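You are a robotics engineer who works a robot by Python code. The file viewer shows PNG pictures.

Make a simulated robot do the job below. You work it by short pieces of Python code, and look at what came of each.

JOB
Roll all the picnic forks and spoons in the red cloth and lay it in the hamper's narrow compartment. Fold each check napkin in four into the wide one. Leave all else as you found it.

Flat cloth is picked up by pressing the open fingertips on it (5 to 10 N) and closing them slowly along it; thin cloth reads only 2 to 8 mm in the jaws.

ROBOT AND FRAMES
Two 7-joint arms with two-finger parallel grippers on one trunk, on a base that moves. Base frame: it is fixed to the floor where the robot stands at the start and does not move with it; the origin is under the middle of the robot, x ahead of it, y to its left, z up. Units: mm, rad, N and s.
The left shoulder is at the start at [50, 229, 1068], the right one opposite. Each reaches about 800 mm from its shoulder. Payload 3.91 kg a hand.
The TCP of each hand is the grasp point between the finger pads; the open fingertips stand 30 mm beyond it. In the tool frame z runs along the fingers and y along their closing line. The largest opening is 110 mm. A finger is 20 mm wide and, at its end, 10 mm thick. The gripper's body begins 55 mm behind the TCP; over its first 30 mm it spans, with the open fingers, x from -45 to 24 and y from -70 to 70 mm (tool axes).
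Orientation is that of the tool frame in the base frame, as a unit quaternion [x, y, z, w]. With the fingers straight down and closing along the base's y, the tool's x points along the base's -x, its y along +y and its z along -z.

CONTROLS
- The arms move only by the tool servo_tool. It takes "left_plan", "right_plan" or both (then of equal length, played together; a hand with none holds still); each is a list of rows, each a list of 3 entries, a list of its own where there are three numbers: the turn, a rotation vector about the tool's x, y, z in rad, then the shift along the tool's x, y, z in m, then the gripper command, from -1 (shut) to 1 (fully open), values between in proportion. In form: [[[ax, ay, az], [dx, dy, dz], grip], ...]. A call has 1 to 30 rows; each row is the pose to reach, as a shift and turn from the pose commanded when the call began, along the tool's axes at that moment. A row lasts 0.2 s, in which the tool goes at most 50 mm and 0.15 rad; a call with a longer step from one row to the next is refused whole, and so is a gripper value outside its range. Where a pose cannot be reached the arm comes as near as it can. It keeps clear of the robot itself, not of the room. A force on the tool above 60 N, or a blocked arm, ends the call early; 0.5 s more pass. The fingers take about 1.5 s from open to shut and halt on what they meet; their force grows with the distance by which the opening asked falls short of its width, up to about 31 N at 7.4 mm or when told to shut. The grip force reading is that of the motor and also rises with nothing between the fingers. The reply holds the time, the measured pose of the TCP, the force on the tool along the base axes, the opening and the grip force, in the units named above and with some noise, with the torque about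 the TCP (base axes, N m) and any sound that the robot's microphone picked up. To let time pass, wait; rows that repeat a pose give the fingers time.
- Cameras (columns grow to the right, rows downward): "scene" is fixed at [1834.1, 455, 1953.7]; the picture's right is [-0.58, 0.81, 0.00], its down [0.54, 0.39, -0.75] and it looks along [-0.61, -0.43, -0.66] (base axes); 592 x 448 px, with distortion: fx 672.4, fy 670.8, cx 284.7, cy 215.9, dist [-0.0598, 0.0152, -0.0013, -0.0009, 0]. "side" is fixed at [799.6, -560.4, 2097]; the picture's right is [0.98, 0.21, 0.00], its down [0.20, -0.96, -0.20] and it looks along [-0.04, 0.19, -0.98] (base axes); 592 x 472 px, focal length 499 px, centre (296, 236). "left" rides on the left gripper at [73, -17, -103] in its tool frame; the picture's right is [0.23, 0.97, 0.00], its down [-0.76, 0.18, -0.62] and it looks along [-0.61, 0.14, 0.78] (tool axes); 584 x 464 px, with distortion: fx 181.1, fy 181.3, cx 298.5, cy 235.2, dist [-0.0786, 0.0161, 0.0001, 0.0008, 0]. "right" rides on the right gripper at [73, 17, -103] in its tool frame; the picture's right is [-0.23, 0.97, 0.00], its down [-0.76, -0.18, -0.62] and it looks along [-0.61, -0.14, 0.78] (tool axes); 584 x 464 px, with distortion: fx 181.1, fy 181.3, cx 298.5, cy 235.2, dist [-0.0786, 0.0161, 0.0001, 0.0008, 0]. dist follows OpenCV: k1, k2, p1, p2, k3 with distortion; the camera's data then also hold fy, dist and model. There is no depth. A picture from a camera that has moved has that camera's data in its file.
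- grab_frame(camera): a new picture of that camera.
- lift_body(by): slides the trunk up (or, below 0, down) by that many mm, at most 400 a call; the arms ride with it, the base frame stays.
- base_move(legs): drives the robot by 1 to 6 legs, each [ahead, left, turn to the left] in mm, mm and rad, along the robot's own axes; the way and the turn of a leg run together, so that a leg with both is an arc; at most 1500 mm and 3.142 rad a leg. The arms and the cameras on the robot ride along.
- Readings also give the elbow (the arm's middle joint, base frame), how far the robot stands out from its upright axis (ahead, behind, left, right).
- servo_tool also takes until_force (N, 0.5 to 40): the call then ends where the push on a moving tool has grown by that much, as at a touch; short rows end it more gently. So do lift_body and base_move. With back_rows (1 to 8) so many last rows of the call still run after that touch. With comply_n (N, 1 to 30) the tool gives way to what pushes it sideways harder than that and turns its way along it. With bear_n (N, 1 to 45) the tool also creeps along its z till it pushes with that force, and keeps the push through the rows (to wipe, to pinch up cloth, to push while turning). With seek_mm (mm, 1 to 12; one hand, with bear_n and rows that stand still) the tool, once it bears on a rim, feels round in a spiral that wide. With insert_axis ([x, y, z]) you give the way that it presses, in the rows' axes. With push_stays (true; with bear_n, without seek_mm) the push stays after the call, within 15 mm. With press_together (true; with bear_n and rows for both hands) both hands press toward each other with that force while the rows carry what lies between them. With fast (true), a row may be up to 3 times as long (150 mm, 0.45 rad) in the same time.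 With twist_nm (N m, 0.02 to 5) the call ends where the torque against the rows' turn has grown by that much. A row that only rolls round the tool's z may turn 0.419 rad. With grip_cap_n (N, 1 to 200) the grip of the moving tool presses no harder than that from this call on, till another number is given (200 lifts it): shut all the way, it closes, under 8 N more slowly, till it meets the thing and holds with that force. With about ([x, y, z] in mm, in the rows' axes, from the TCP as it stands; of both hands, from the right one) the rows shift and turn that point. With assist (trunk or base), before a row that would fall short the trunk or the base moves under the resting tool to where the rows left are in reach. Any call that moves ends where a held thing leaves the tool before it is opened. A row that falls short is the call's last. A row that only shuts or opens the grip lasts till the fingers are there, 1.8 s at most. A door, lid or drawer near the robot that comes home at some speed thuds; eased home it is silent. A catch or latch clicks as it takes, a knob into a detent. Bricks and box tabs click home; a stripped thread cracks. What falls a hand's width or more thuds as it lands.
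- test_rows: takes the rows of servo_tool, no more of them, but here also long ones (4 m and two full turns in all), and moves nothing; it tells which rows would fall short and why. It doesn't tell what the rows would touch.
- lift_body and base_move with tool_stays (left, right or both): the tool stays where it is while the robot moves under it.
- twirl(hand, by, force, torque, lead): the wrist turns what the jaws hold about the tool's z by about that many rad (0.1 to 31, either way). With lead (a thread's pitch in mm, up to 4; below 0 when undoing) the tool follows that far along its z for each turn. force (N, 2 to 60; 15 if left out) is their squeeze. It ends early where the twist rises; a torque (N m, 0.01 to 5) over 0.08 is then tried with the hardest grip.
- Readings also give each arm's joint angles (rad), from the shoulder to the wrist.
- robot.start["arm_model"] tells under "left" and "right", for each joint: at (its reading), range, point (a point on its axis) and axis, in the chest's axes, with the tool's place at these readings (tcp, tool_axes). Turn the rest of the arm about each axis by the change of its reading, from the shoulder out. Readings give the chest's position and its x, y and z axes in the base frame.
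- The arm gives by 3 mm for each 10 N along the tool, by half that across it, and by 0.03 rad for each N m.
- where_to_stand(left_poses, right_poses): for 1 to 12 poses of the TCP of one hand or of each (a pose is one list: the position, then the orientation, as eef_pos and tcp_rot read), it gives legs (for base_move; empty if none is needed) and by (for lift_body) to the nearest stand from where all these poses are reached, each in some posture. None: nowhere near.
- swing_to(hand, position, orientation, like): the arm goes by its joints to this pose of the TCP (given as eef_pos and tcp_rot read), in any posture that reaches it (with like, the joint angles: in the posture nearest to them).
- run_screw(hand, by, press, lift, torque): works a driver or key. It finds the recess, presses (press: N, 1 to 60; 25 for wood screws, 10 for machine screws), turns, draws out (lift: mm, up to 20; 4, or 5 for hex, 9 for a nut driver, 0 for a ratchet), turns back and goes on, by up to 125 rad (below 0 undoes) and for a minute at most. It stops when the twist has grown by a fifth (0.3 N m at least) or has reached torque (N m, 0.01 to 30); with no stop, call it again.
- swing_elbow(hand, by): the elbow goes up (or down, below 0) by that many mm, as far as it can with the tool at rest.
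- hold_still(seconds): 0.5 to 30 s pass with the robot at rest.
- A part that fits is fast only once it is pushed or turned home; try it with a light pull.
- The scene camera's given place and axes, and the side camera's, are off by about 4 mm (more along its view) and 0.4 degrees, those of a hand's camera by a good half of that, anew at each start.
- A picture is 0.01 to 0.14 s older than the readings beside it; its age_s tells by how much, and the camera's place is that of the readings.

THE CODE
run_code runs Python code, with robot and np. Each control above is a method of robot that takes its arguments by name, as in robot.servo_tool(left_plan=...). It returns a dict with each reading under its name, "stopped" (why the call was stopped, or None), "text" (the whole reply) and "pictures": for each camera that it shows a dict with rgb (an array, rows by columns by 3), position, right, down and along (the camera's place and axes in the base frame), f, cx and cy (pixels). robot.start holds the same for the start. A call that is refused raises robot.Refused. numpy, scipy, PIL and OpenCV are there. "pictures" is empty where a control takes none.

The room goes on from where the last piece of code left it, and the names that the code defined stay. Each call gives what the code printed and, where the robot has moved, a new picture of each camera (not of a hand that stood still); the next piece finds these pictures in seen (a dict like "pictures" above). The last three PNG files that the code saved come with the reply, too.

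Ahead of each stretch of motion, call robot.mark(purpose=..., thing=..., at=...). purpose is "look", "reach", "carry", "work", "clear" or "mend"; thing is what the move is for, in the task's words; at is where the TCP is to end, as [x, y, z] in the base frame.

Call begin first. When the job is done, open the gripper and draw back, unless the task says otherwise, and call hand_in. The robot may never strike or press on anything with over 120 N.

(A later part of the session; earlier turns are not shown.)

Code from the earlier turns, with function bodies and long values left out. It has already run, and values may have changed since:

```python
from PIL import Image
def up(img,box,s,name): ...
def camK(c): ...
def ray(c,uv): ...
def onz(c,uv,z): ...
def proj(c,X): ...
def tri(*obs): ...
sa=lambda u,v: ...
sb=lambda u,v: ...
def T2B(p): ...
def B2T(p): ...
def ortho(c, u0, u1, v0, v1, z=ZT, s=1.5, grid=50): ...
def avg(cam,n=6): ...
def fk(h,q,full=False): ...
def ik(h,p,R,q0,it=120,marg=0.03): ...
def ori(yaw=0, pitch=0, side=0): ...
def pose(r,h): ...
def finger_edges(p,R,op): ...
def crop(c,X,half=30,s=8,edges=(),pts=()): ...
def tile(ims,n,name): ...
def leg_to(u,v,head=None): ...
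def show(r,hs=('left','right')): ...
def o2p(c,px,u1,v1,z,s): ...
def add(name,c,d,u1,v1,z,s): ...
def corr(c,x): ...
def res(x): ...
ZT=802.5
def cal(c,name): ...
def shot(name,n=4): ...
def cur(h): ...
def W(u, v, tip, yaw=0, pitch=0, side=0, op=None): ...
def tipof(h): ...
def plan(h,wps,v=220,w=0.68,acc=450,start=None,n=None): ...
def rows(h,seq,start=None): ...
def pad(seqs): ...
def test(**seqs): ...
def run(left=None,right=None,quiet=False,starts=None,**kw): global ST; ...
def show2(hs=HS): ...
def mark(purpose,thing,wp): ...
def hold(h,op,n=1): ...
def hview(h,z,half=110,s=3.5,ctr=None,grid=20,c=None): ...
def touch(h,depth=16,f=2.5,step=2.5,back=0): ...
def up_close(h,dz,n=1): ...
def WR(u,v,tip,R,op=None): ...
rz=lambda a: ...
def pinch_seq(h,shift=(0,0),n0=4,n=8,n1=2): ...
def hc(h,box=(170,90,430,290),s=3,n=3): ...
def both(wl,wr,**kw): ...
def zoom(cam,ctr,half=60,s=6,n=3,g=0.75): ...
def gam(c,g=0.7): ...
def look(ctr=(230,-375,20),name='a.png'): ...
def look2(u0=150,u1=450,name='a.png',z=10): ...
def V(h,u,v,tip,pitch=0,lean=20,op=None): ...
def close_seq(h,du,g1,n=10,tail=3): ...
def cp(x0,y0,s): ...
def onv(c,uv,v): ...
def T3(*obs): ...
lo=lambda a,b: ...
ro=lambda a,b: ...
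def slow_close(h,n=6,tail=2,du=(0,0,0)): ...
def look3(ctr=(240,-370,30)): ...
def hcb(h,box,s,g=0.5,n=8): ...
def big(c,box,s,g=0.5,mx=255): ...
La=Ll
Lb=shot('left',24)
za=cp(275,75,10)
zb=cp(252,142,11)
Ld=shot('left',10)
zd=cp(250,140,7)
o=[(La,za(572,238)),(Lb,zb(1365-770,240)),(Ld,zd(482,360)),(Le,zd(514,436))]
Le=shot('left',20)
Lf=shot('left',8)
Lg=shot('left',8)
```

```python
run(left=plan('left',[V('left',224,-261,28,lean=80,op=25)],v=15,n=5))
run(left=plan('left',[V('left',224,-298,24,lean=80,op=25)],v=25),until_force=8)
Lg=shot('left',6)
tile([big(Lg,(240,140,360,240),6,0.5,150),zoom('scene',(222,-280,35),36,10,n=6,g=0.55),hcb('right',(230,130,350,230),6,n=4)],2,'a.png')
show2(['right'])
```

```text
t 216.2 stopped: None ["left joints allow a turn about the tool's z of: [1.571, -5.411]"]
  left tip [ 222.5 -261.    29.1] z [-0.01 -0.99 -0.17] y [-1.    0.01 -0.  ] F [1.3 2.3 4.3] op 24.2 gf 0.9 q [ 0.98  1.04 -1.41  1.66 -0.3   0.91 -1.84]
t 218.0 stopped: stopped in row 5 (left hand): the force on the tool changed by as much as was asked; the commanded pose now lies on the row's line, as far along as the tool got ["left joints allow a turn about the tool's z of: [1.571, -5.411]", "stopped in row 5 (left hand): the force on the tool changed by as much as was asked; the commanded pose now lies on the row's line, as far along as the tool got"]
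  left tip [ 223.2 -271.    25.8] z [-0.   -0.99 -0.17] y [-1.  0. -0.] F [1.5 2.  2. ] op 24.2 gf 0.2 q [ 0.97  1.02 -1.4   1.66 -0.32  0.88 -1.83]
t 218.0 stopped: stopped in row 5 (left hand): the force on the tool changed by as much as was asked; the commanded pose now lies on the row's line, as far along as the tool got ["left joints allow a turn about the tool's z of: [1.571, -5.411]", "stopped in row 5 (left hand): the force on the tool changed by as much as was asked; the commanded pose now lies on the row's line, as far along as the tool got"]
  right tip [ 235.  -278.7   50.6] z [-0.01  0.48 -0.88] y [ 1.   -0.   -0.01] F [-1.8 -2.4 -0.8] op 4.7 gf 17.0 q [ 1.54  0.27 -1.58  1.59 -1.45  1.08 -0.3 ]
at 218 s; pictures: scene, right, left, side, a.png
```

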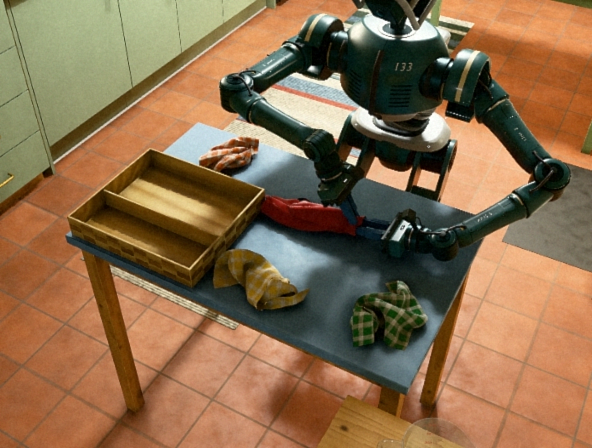

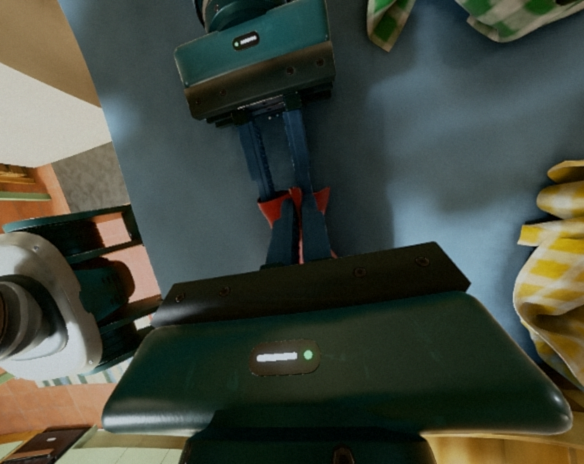

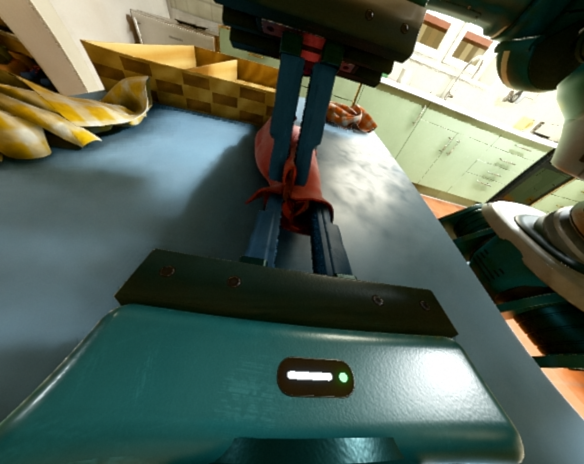

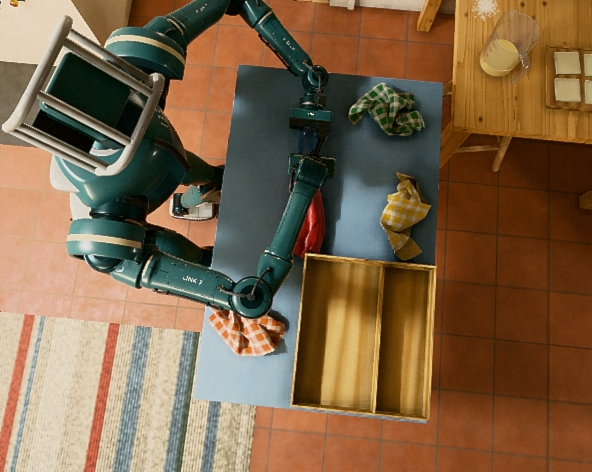

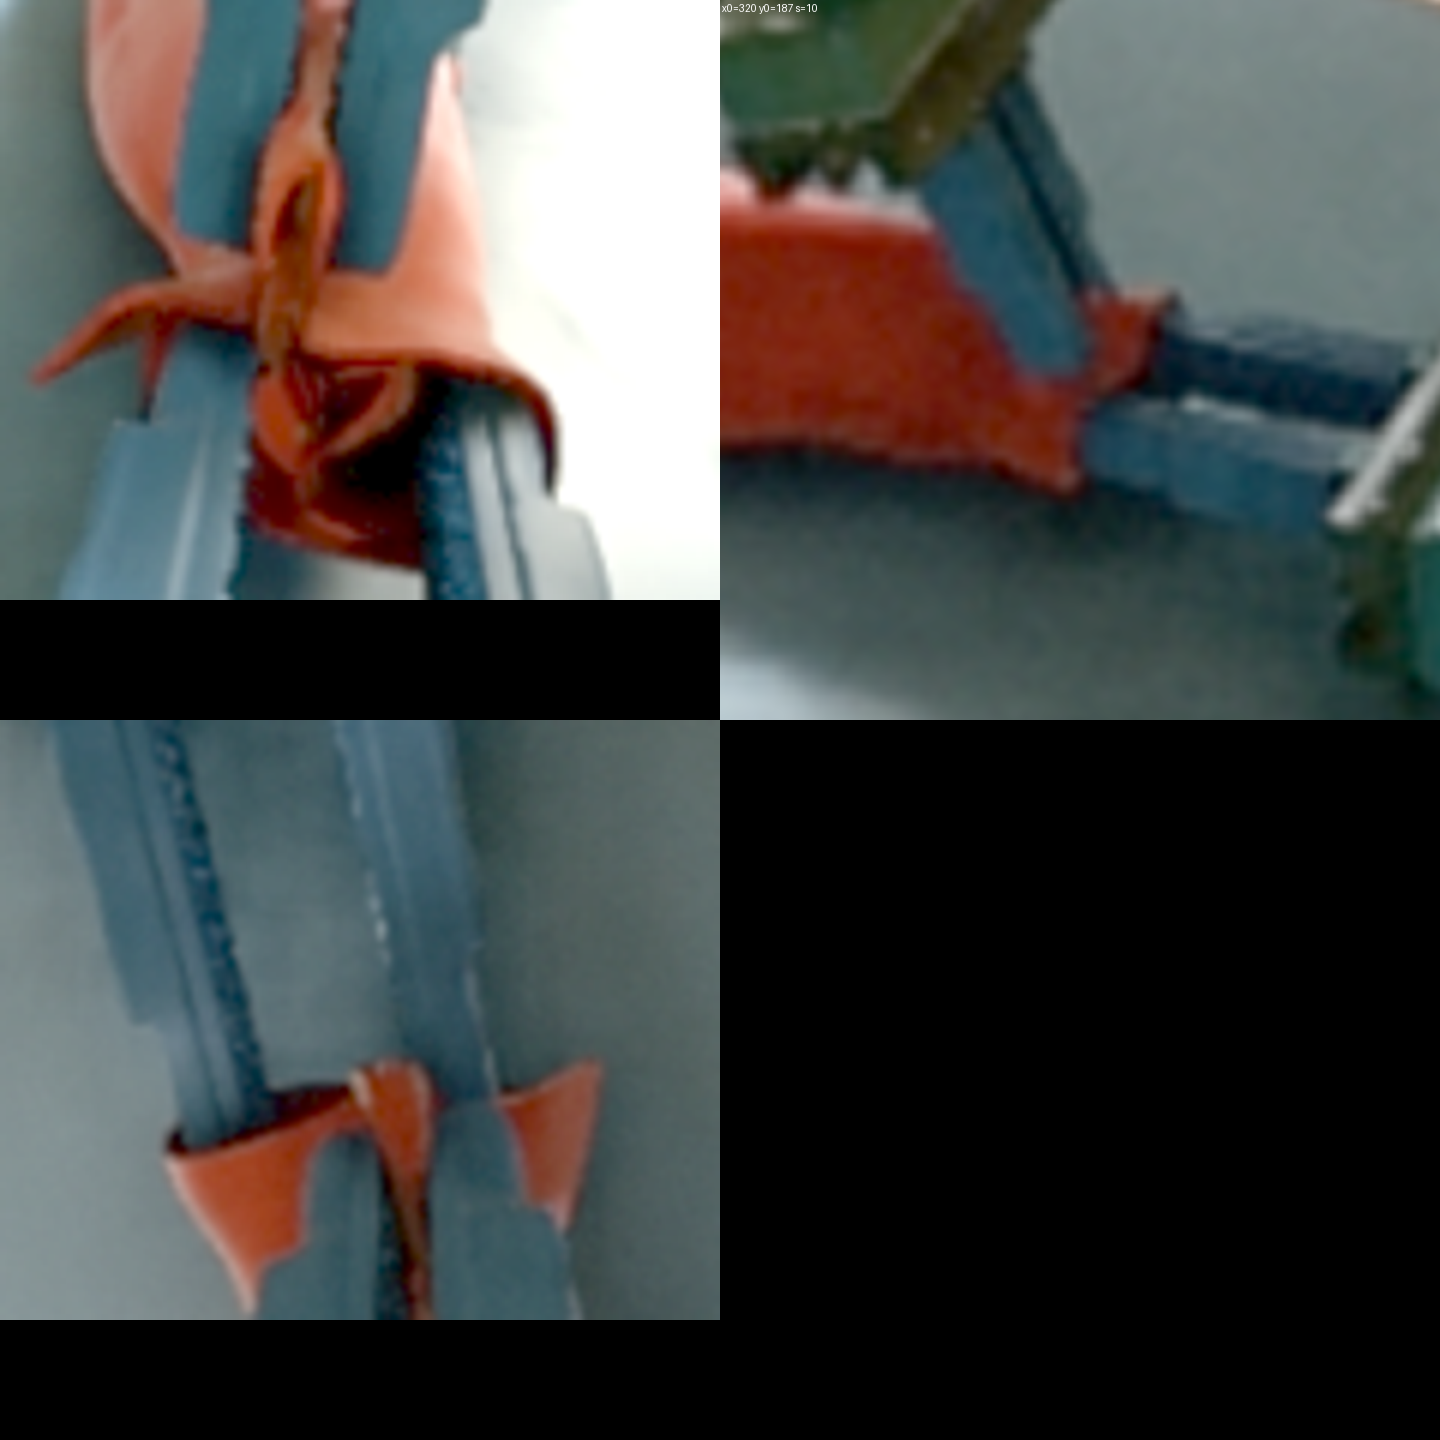

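```python
run(right=hold('right',15),quiet=True)
wr=V('right',225,-440,110,lean=10,op=60)
mark('mend','red cloth',wr)
run(right=plan('right',[V('right',235,-300,90,lean=28,op=18),wr],v=150))
Lg=shot('left',8);S=shot('side',6);Rr=shot('right',5)
tile([big(Lg,(240,140,360,240),6,0.5,150),zoom('scene',(222,-280,35),36,10,n=6,g=0.55)],2,'a.png')
ortho(gam(Rr,.5),160,310,-560,-220,z=ZT+20,s=4,grid=20).save('b.png');show2(['left'])
```

```text
t 221.1 stopped: None ["right joints allow a turn about the tool's z of: [3.84, -2.618]"]
  right tip [ 224.1 -440.6  109.4] z [ 0.    0.18 -0.98] y [ 1. -0.  0.] F [-0.3  0.3  0. ] op 60.6 gf 0.0 q [ 1.74  0.58 -1.57  1.8  -1.35  1.46 -0.34]
t 221.1 stopped: None ["right joints allow a turn about the tool's z of: [3.84, -2.618]"]
  left tip [ 221.8 -271.7   26.1] z [-0.01 -0.99 -0.17] y [-1.    0.01 -0.  ] F [0.1 0.5 1.1] op 23.9 gf 0.0 q [ 0.97  1.02 -1.4   1.67 -0.32  0.88 -1.83]
at 221 s; pictures: scene, right, side, a.png, b.png
```

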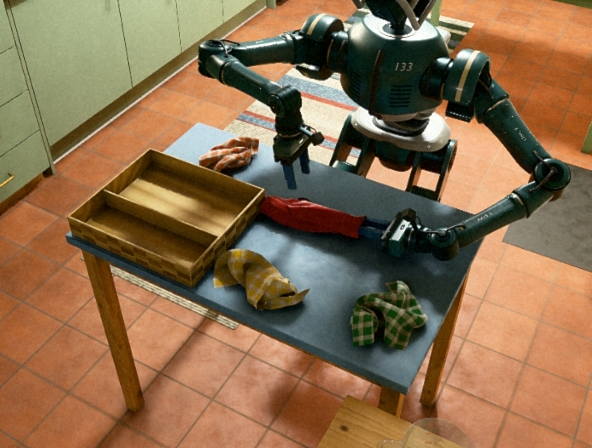

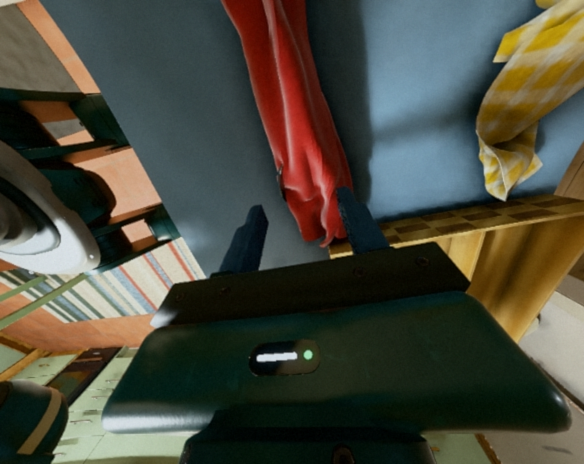

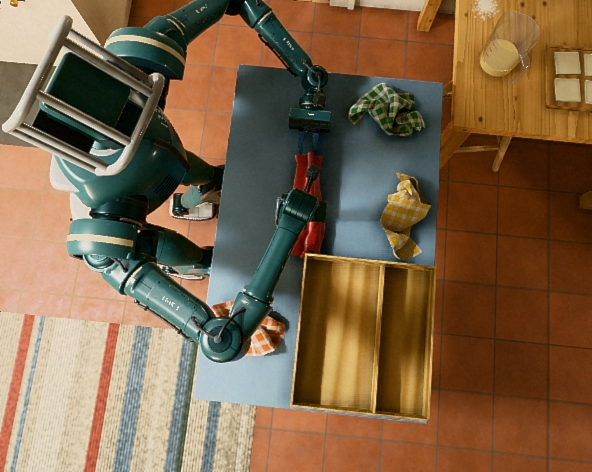

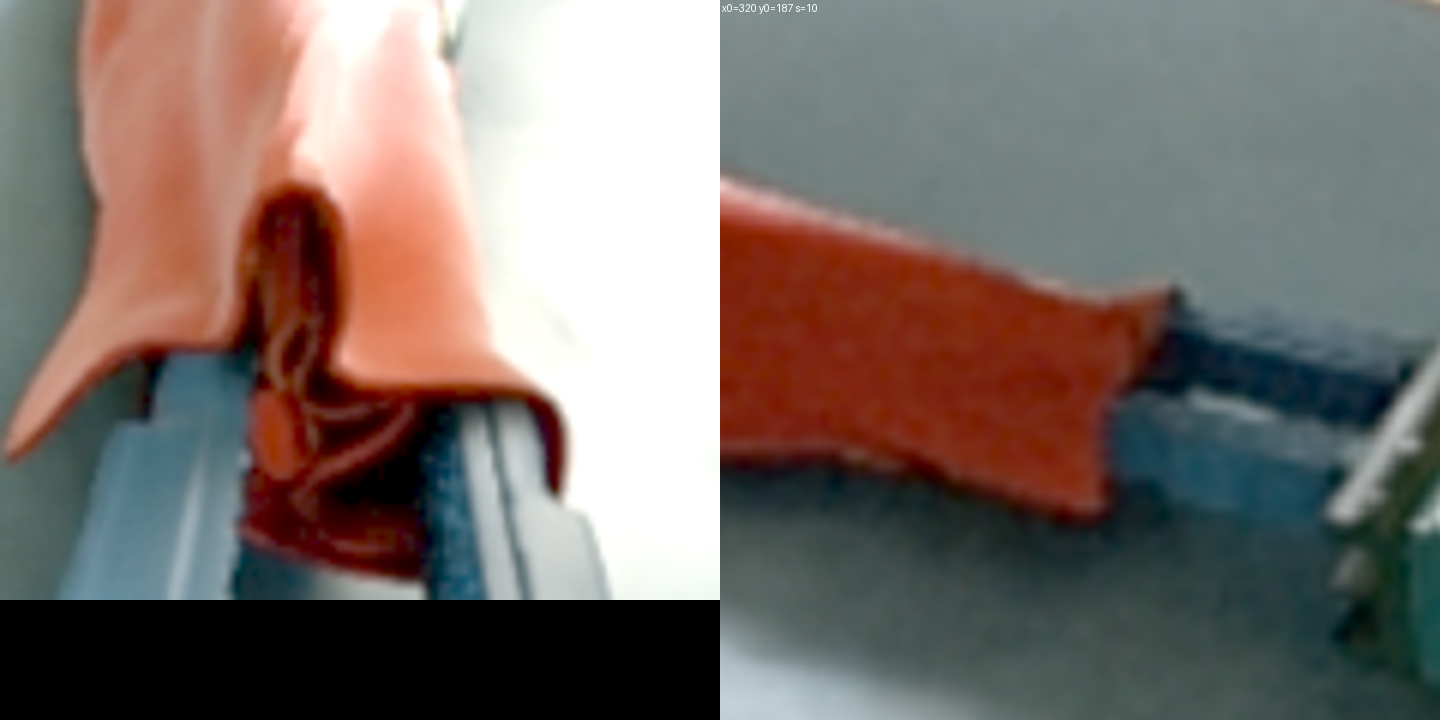

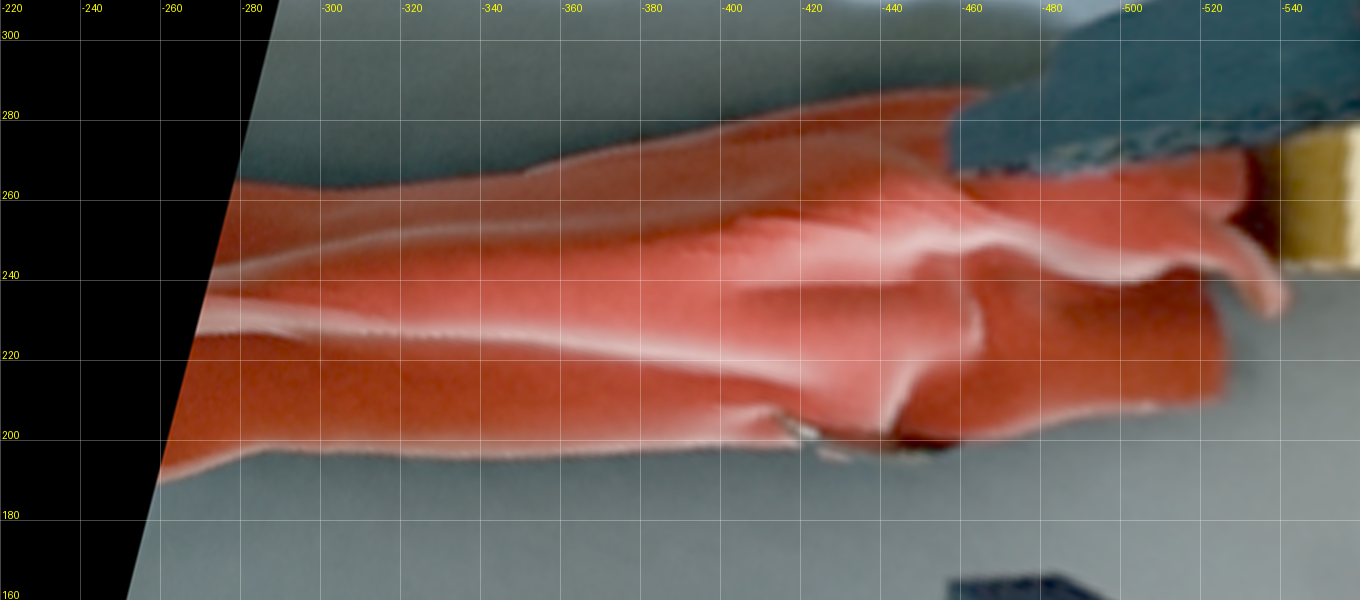

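```python
run(left=plan('left',[V('left',222,-282,29,lean=79,op=24)],v=25),until_force=3.5)
run(left=slow_close('left',n=4),grip_cap_n=20)
t=tipof('left')
mark('mend','red cloth',V('left',225,t[1]+100,30,lean=74))
run(left=plan('left',[V('left',225,t[1]+100,30,lean=74)],v=70),right=plan('right',[V('right',228,-425,85,lean=10,op=44)],v=40))
Lg=shot('left',6);S=shot('side',6);Rr=shot('right',5)
tile([big(Lg,(240,120,360,240),6,0.5,150),zoom('scene',(222,-300,25),72,5,n=6,g=0.55)],2,'a.png')
ortho(gam(Rr,.5),160,310,-480,-220,z=ZT+30,s=4,grid=20).save('b.png')
```

```text
t 222.1 stopped: None ["left joints allow a turn about the tool's z of: [1.745, -5.411]"]
  left tip [ 222.  -281.3   29. ] z [-0.01 -0.98 -0.19] y [-1.    0.    0.01] F [0.1 0.8 1. ] op 23.9 gf 0.1 q [ 1.    1.01 -1.41  1.69 -0.34  0.84 -1.78]
t 224.0 stopped: None ["left joints allow a turn about the tool's z of: [1.745, -5.411]"]
  left tip [ 222.2 -281.8   29.3] z [-0.01 -0.98 -0.19] y [-1.    0.01  0.  ] F [-0.  -0.2  1.5] op 4.4 gf 24.9 q [ 1.    1.01 -1.42  1.69 -0.35  0.84 -1.78]
t 226.0 stopped: None ["left joints allow a turn about the tool's z of: [1.396, -5.236]", "right joints allow a turn about the tool's z of: [3.84, -2.618]"]
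  left tip [ 224.9 -182.    30.3] z [ 0.   -0.96 -0.27] y [-1. -0.  0.] F [ 0.2 -1.2  0.9] op 4.4 gf 19.1 q [ 1.01  1.17 -1.38  1.6  -0.38  1.07 -1.78]
  right tip [ 228.5 -425.2   85.2] z [-0.    0.18 -0.98] y [ 1.    0.01 -0.  ] F [-0.2  0.   0.1] op 44.2 gf 0.1 q [ 1.71  0.52 -1.61  1.77 -1.38  1.41 -0.34]
at 226 s; pictures: scene, right, left, side, a.png, b.png
```

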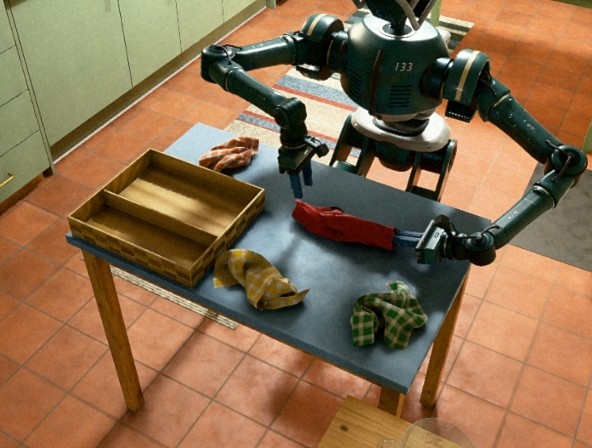

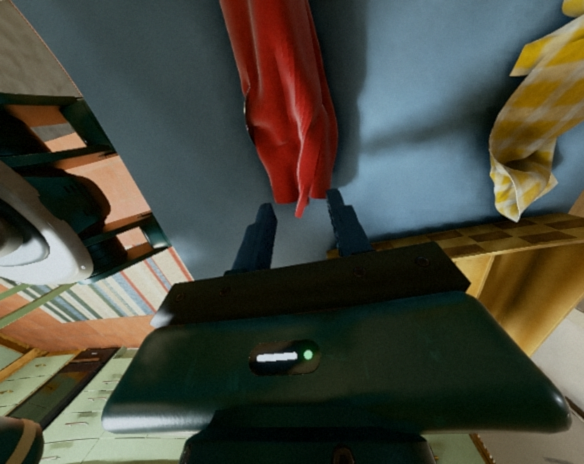

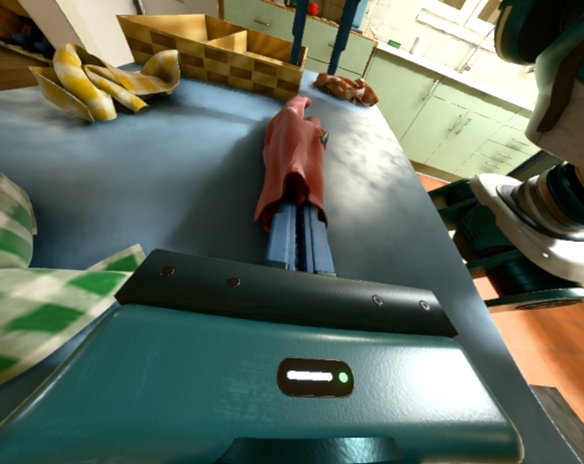

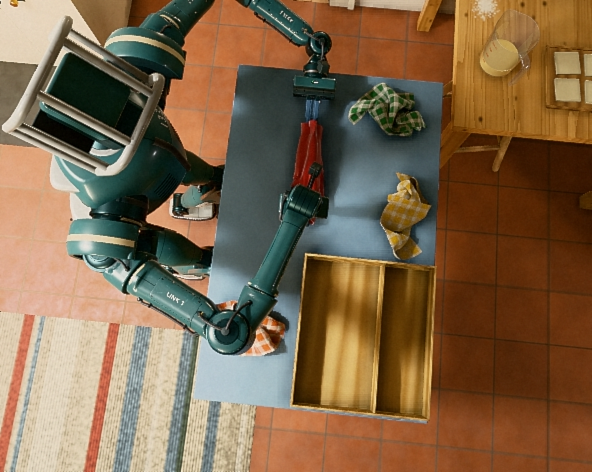

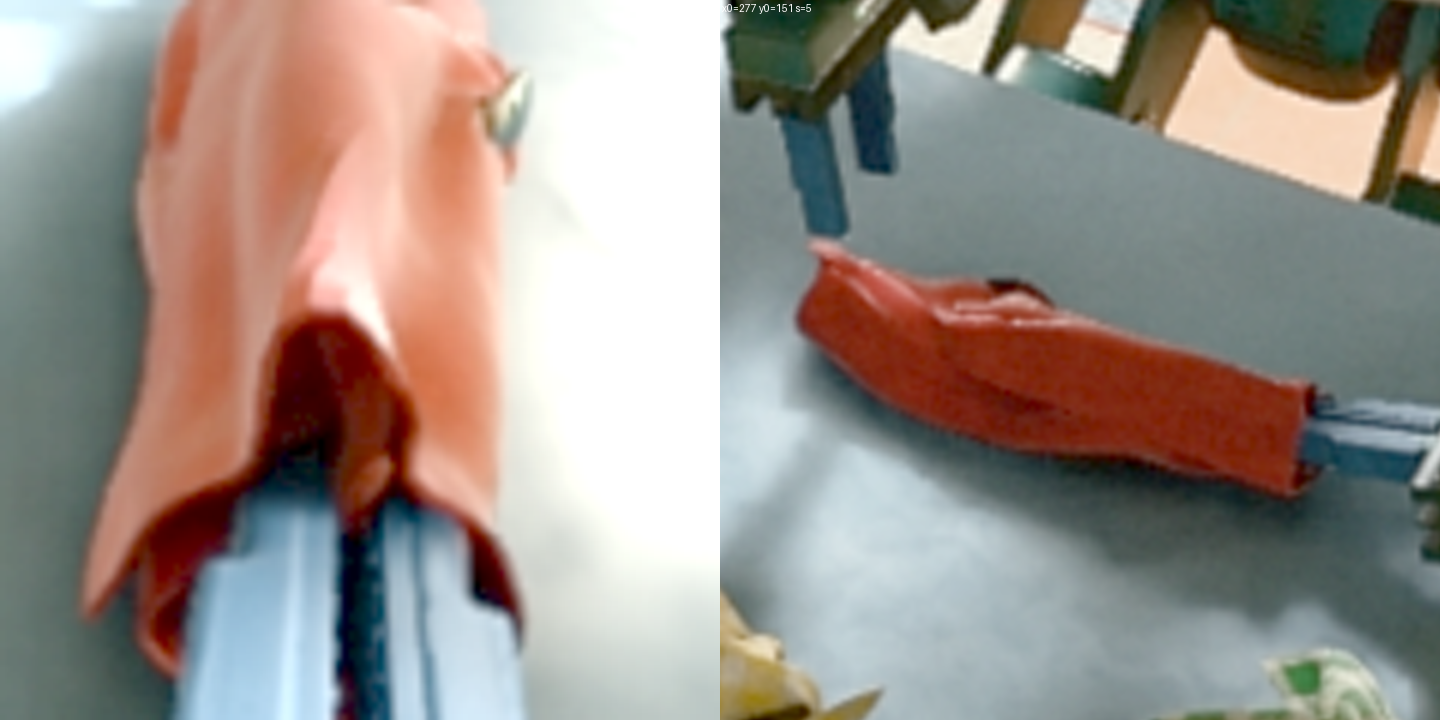

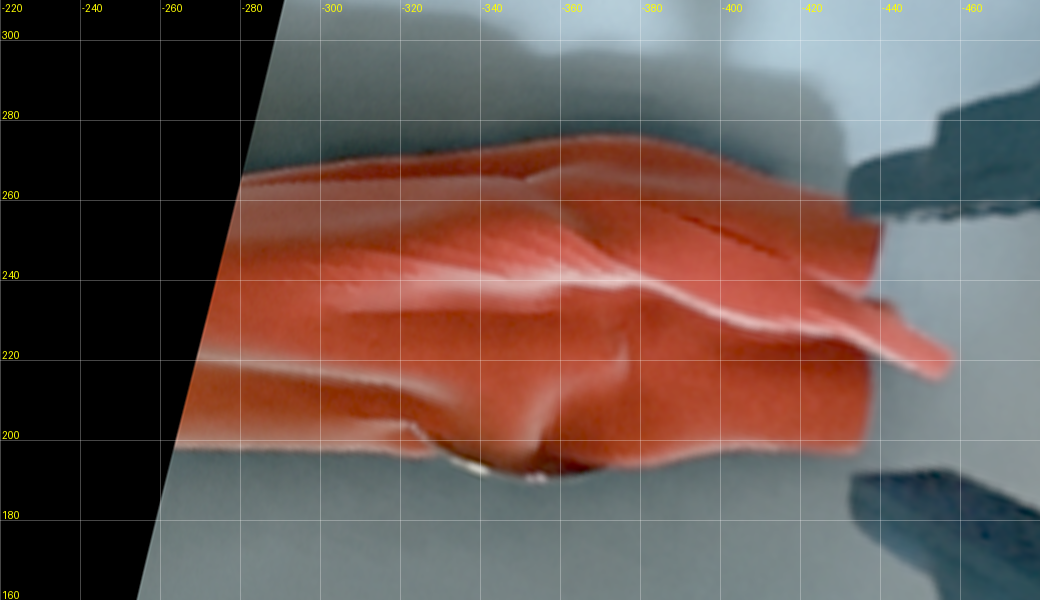

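```python
C=shot('scene',6)
ro=lambda a,b:o2p(Rr,(a,b),310,-220,ZT+30,4)
f=cp(277,151,5)
print('apex end',T3((Rr,ro(945,365)),(C,f(815-720,243))))
print('far loop end',T3((Rr,ro(882,225)),(C,f(797-720,318))))
print('tent',T3((Rr,ro(625,358)),(C,f(955-720,305))))
print('ridge',T3((Rr,ro(790,328)),(C,f(885-720,268))))
```

```text
apex end (array([ 219.8, -452.2,   38.9]), [0.6, 0.6])
far loop end (array([ 254. , -443.9,   17.7]), [0.7, 0.7])
tent (array([ 219.1, -374.2,   29.1]), [2.4, 2.4])
ridge (array([ 228.3, -410.8,   46.6]), [3.5, 3.5])
at 226 s; pictures: none, as the robot has not moved
```

```python
run(right=plan('right',[V('right',227,-426,25,lean=12,op=36)],v=60),quiet=True)
run(right=slow_close('right',n=4))
t=tipof('right')
def bowl(name='a.png'):
    Rr=shot('right',5);S=shot('side',5)
    tile([ortho(gam(Rr,.5),160,300,-500,-280,z=ZT+28,s=3.4,grid=20),hcb('left',(240,70,370,240),3.4,g=0.6,n=3),hcb('right',(190,0,370,220),3,n=3),zoom('scene',(222,-320,25),80,4,n=4,g=0.55)],2,name)
mark('mend','picnic spoons',V('right',222,t[1]-60,32,lean=12))
run(right=plan('right',[V('right',222,t[1]-60,32,lean=12)],v=25),until_force=8);show2(['left'])
bowl()
```

```text
t 230.2 stopped: None ["right joints allow a turn about the tool's z of: [3.316, -2.618]"]
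  right tip [ 226.9 -426.4   24.5] z [ 0.    0.21 -0.98] y [ 1. -0.  0.] F [0.2 0.4 0.3] op 3.9 gf 16.2 q [ 1.6   0.55 -1.67  1.8  -1.5   1.29 -0.34]
t 232.2 stopped: stopped in row 8 (right hand): the force on the tool changed by as much as was asked; the commanded pose now lies on the row's line, as far along as the tool got ["right joints allow a turn about the tool's z of: [3.316, -2.618]", "stopped in row 8 (right hand): the force on the tool changed by as much as was asked; the commanded pose now lies on the row's line, as far along as the tool got"]
  right tip [ 223.7 -449.6   27.2] z [ 0.    0.22 -0.98] y [ 1. -0.  0.] F [-0.4  3.2 -0.4] op 3.9 gf 16.3 q [ 1.6   0.63 -1.66  1.84 -1.49  1.3  -0.38]
t 232.2 stopped: stopped in row 8 (right hand): the force on the tool changed by as much as was asked; the commanded pose now lies on the row's line, as far along as the tool got ["right joints allow a turn about the tool's z of: [3.316, -2.618]", "stopped in row 8 (right hand): the force on the tool changed by as much as was asked; the commanded pose now lies on the row's line, as far along as the tool got"]
  left tip [ 223.4 -187.    29.7] z [ 0.   -0.96 -0.27] y [-1. -0.  0.] F [ 0.4 -3.8  0.6] op 4.7 gf 19.3 q [ 1.01  1.17 -1.38  1.61 -0.38  1.06 -1.78]
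at 239 s; pictures: scene, right, left, side, a.png
```

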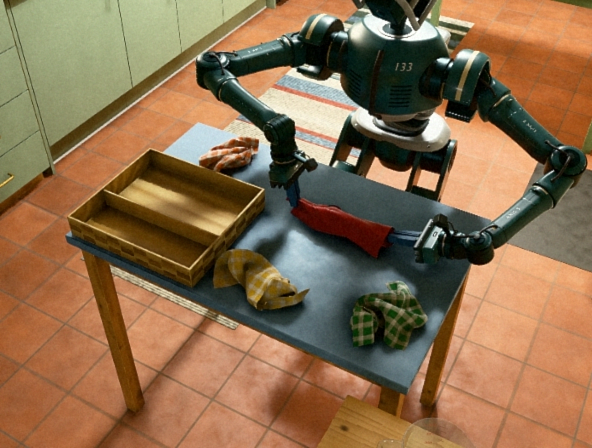

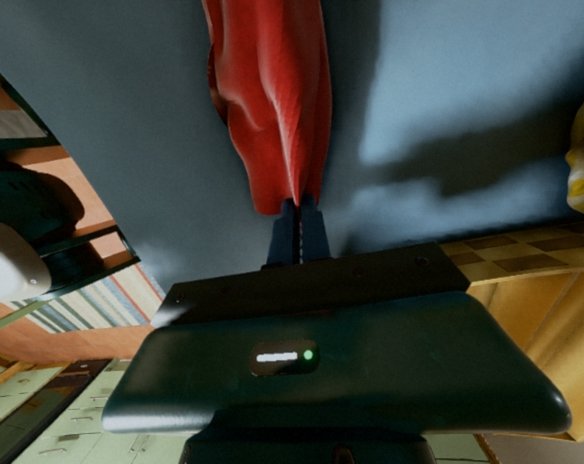

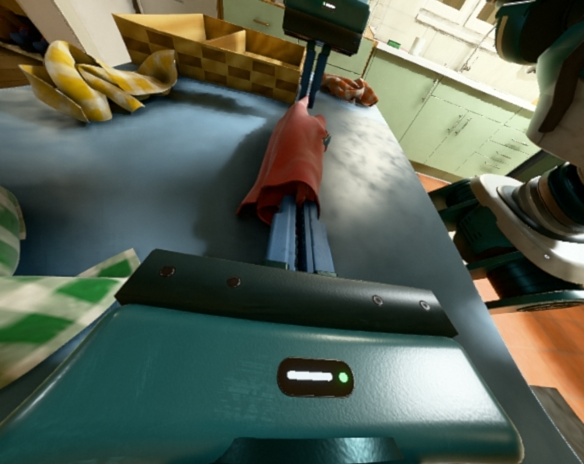

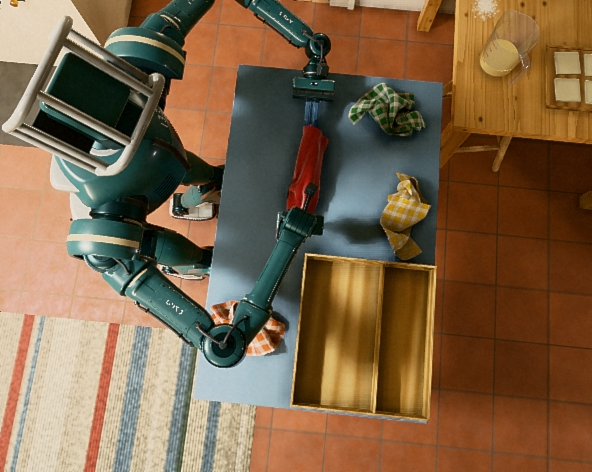

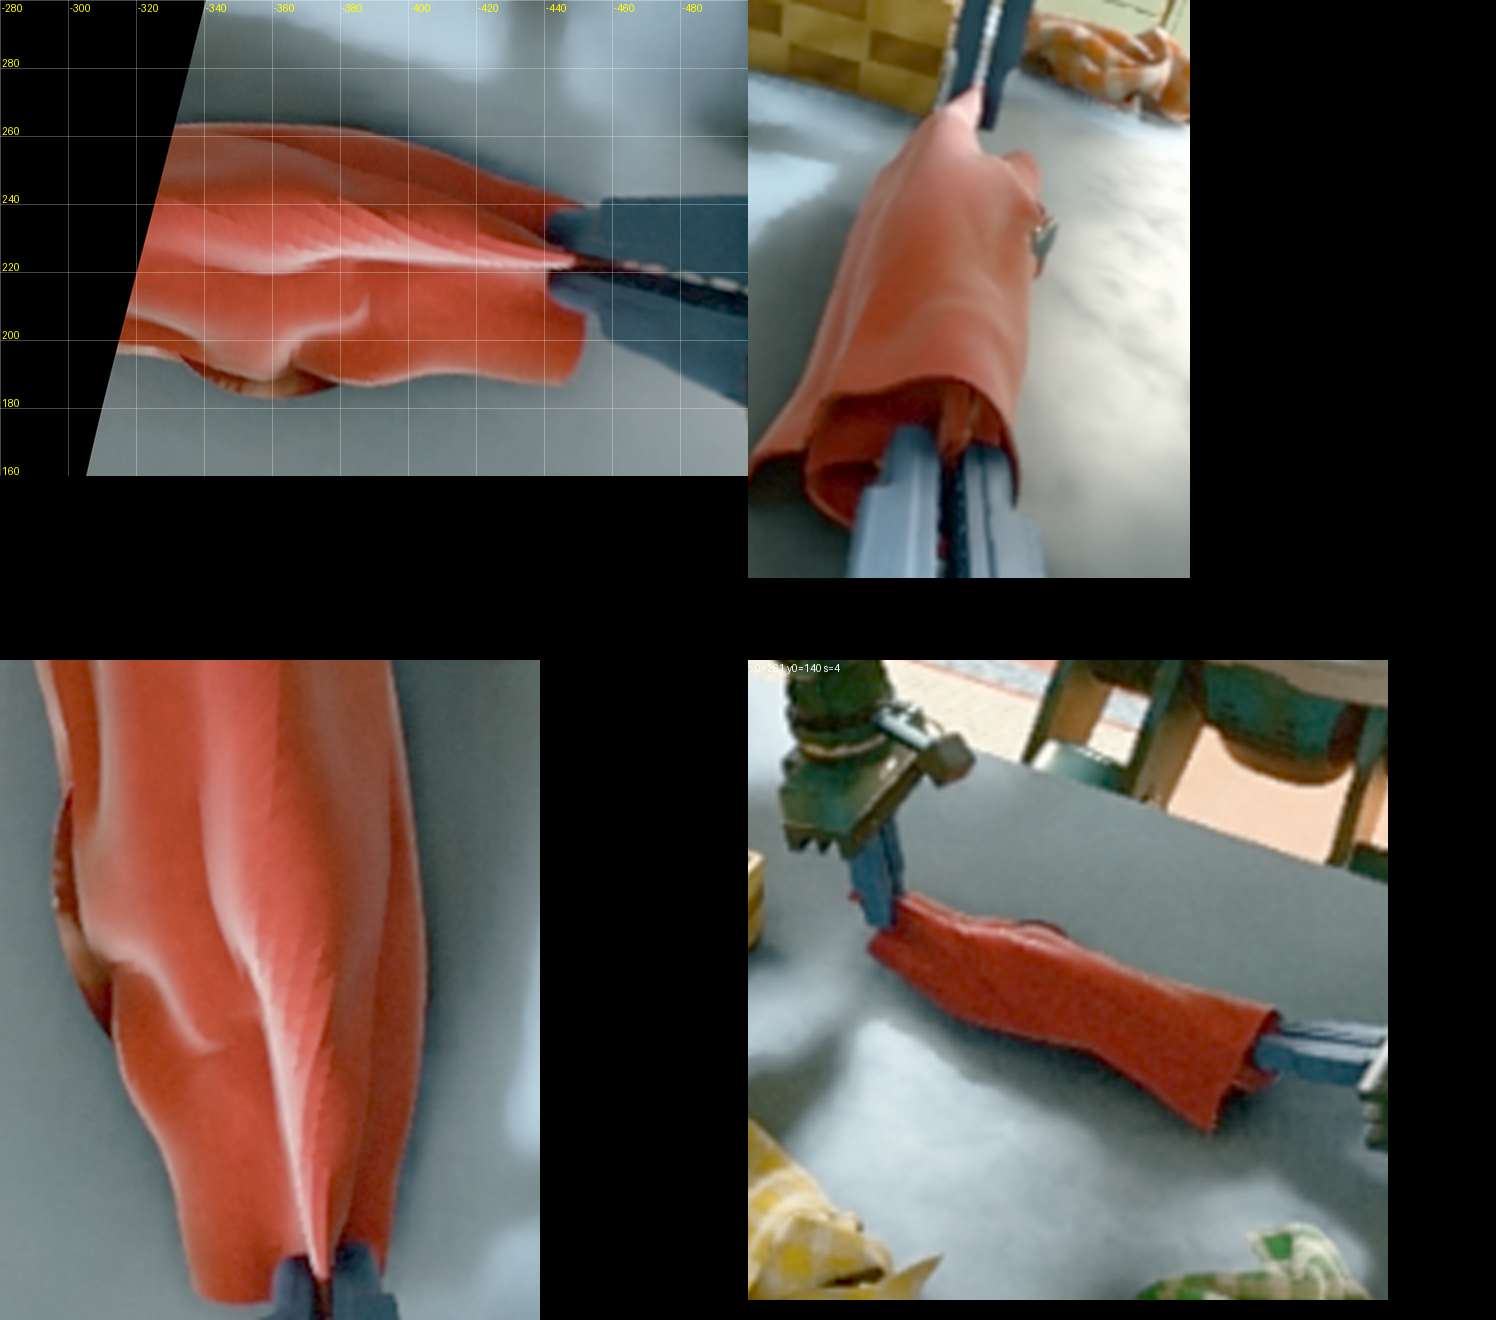

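```python
t=tipof('right')
run(right=plan('right',[V('right',223,t[1]-14,28,lean=12)],v=12)+[V('right',223,t[1]-14,28,lean=12,op=0)]*4);show2(['left'])
bowl()
r=robot.hold_still(seconds=0.5);ST=r;show2()
```

```text
t 244.5 stopped: None ["right joints allow a turn about the tool's z of: [3.316, -2.618]"]
  right tip [ 223.8 -461.1   28.1] z [-0.    0.21 -0.98] y [ 1.  0. -0.] F [-0.4  9.9 -0.7] op 3.9 gf 16.3 q [ 1.6   0.66 -1.66  1.85 -1.48  1.3  -0.4 ]
t 244.5 stopped: None ["right joints allow a turn about the tool's z of: [3.316, -2.618]"]
  left tip [ 222.8 -190.1   29.4] z [-0.   -0.96 -0.27] y [-1.  0.  0.] F [ 0.  -9.8 -0.1] op 4.7 gf 19.0 q [ 1.01  1.17 -1.38  1.61 -0.38  1.05 -1.78]
t 245.0 stopped: None []
  left tip [ 222.8 -190.1   29.4] z [-0.   -0.96 -0.27] y [-1.  0.  0.] F [ 0.2 -9.6 -0.3] op 4.7 gf 18.4 q [ 1.01  1.17 -1.38  1.61 -0.38  1.05 -1.78]
  right tip [ 223.8 -461.1   28.1] z [-0.    0.21 -0.98] y [ 1.  0. -0.] F [-0.4  9.9 -0.7] op 3.9 gf 16.0 q [ 1.6   0.66 -1.66  1.85 -1.48  1.3  -0.4 ]
at 245 s; pictures: scene, right, left, side, a.png
```

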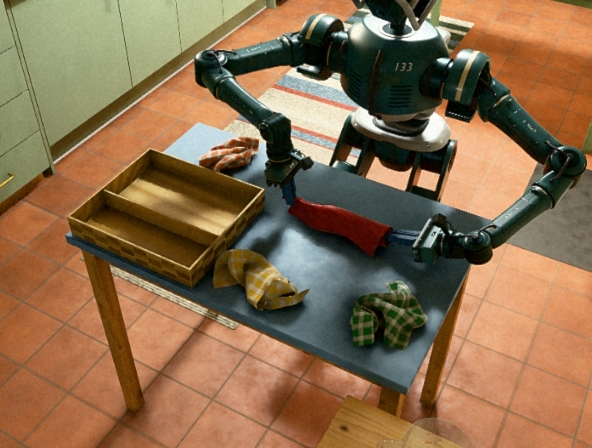

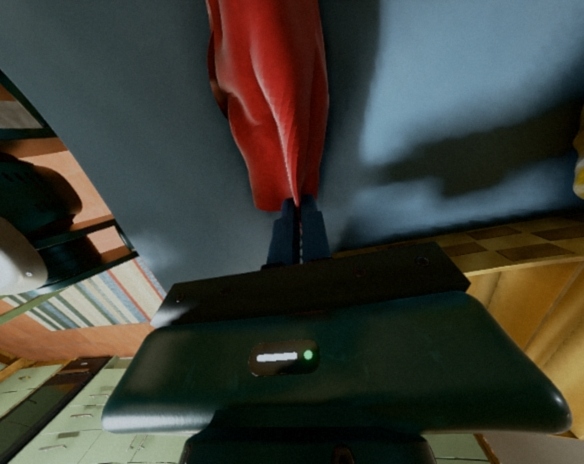

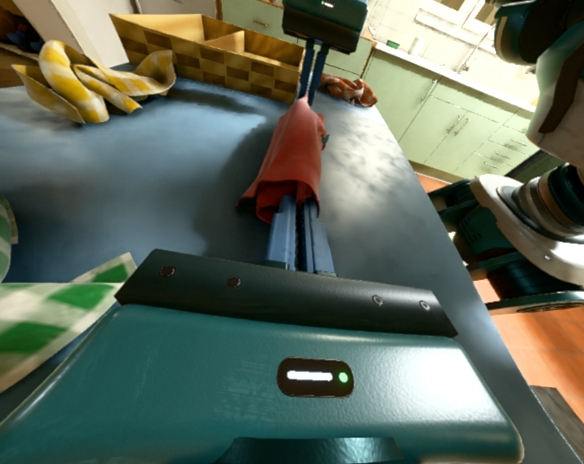

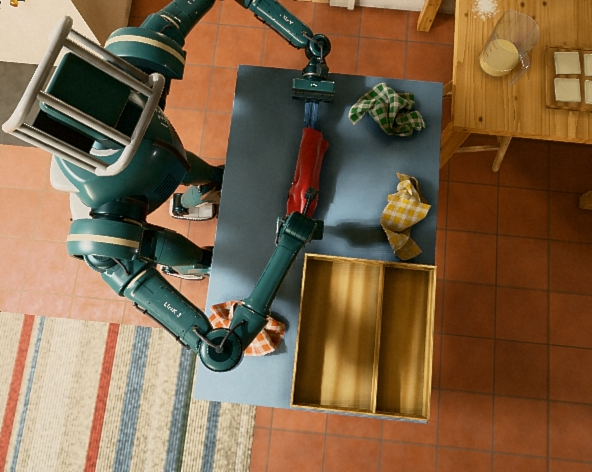

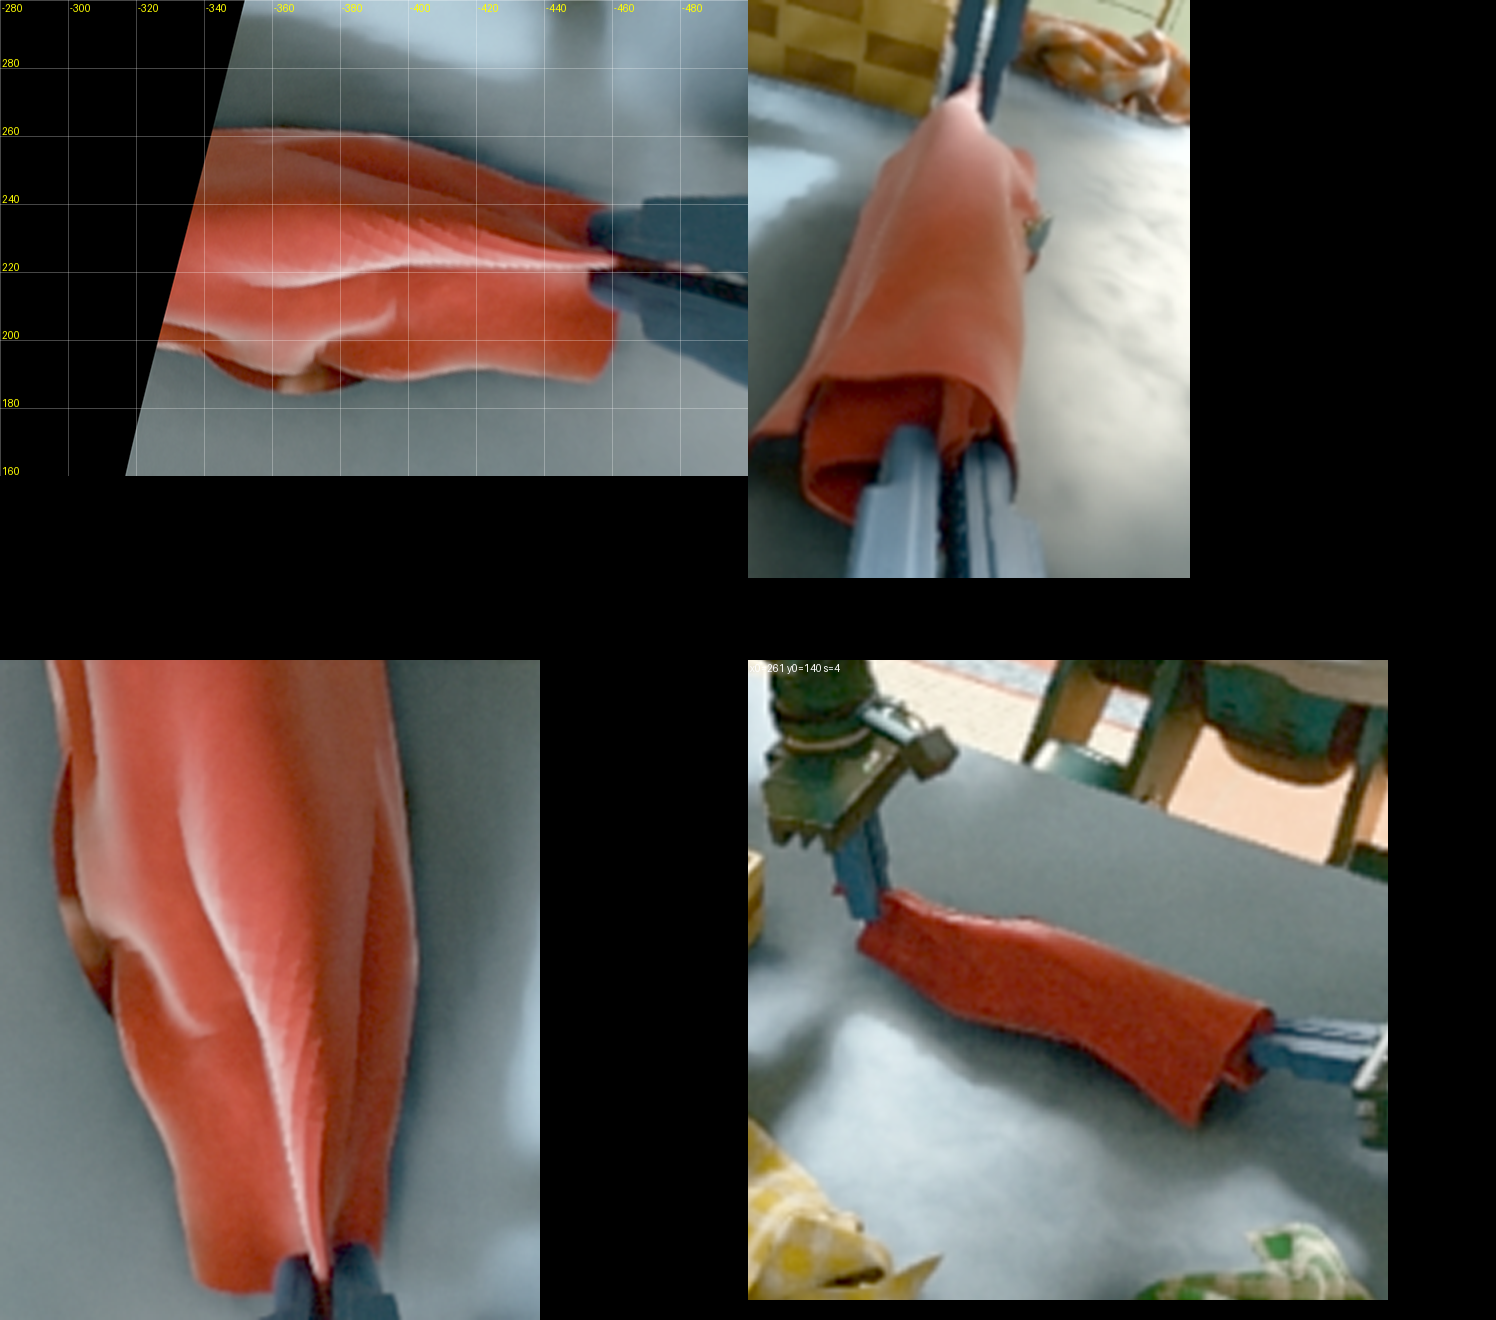

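```python
import inspect
bowl('a.png')
S=shot('side',5);C=shot('scene',5)
tile([Image.fromarray(gam(S,.7)['rgb']).resize((1184,944),Image.LANCZOS),Image.fromarray(gam(C,.7)['rgb']).resize((1184,896),Image.LANCZOS)],1,'b.png')
tile([hcb('left',(0,0,584,464),1.8,g=.6,n=3),hcb('right',(0,0,584,464),1.8,g=.6,n=3)],1,'c.png')
print(ST['text'])
```

```text
time: 245.0
left_eef_pos: [723.4, 8.1, 840.0]
left_tcp_rot: [0.594, -0.531, 0.449, 0.404]
left_force: [1.3, -9.5, -0.3]
left_mean force: [1.29, -9.8, -0.08]
left_torque: [0.17, 0.01, -0.04]
left_opening: 4.7
left_grip_force: 18.4
left_joint angles: [1.007, 1.166, -1.379, 1.614, -0.379, 1.051, -1.782]
left_elbow: [432.0, 272.0, 989.9]
right_eef_pos: [758.0, -296.1, 859.9]
right_tcp_rot: [0.663, 0.741, 0.07, -0.08]
right_force: [-1.5, 9.8, -0.7]
right_mean force: [-1.36, 9.81, -0.66]
right_torque: [0.2, -0.04, -0.03]
right_opening: 3.9
right_grip_force: 16.0
right_joint angles: [1.599, 0.661, -1.656, 1.854, -1.484, 1.304, -0.401]
right_elbow: [662.1, -619.2, 1067.1]
trunk travel left (down, up): [-281.0, 222.0]
robot x, y, heading: [314.4, -253.7, 0.107]
stands out: [490.0, 300.0, 570.0, 460.0]
chest position: [315.1, -249.3, 1061.6]
chest axes: [[0.9945, 0.1045, -0.0002], [-0.1045, 0.9945, 0.0], [0.0002, 0.0001, 1.0]]
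at 245 s; pictures: a.png, b.png, c.png
```

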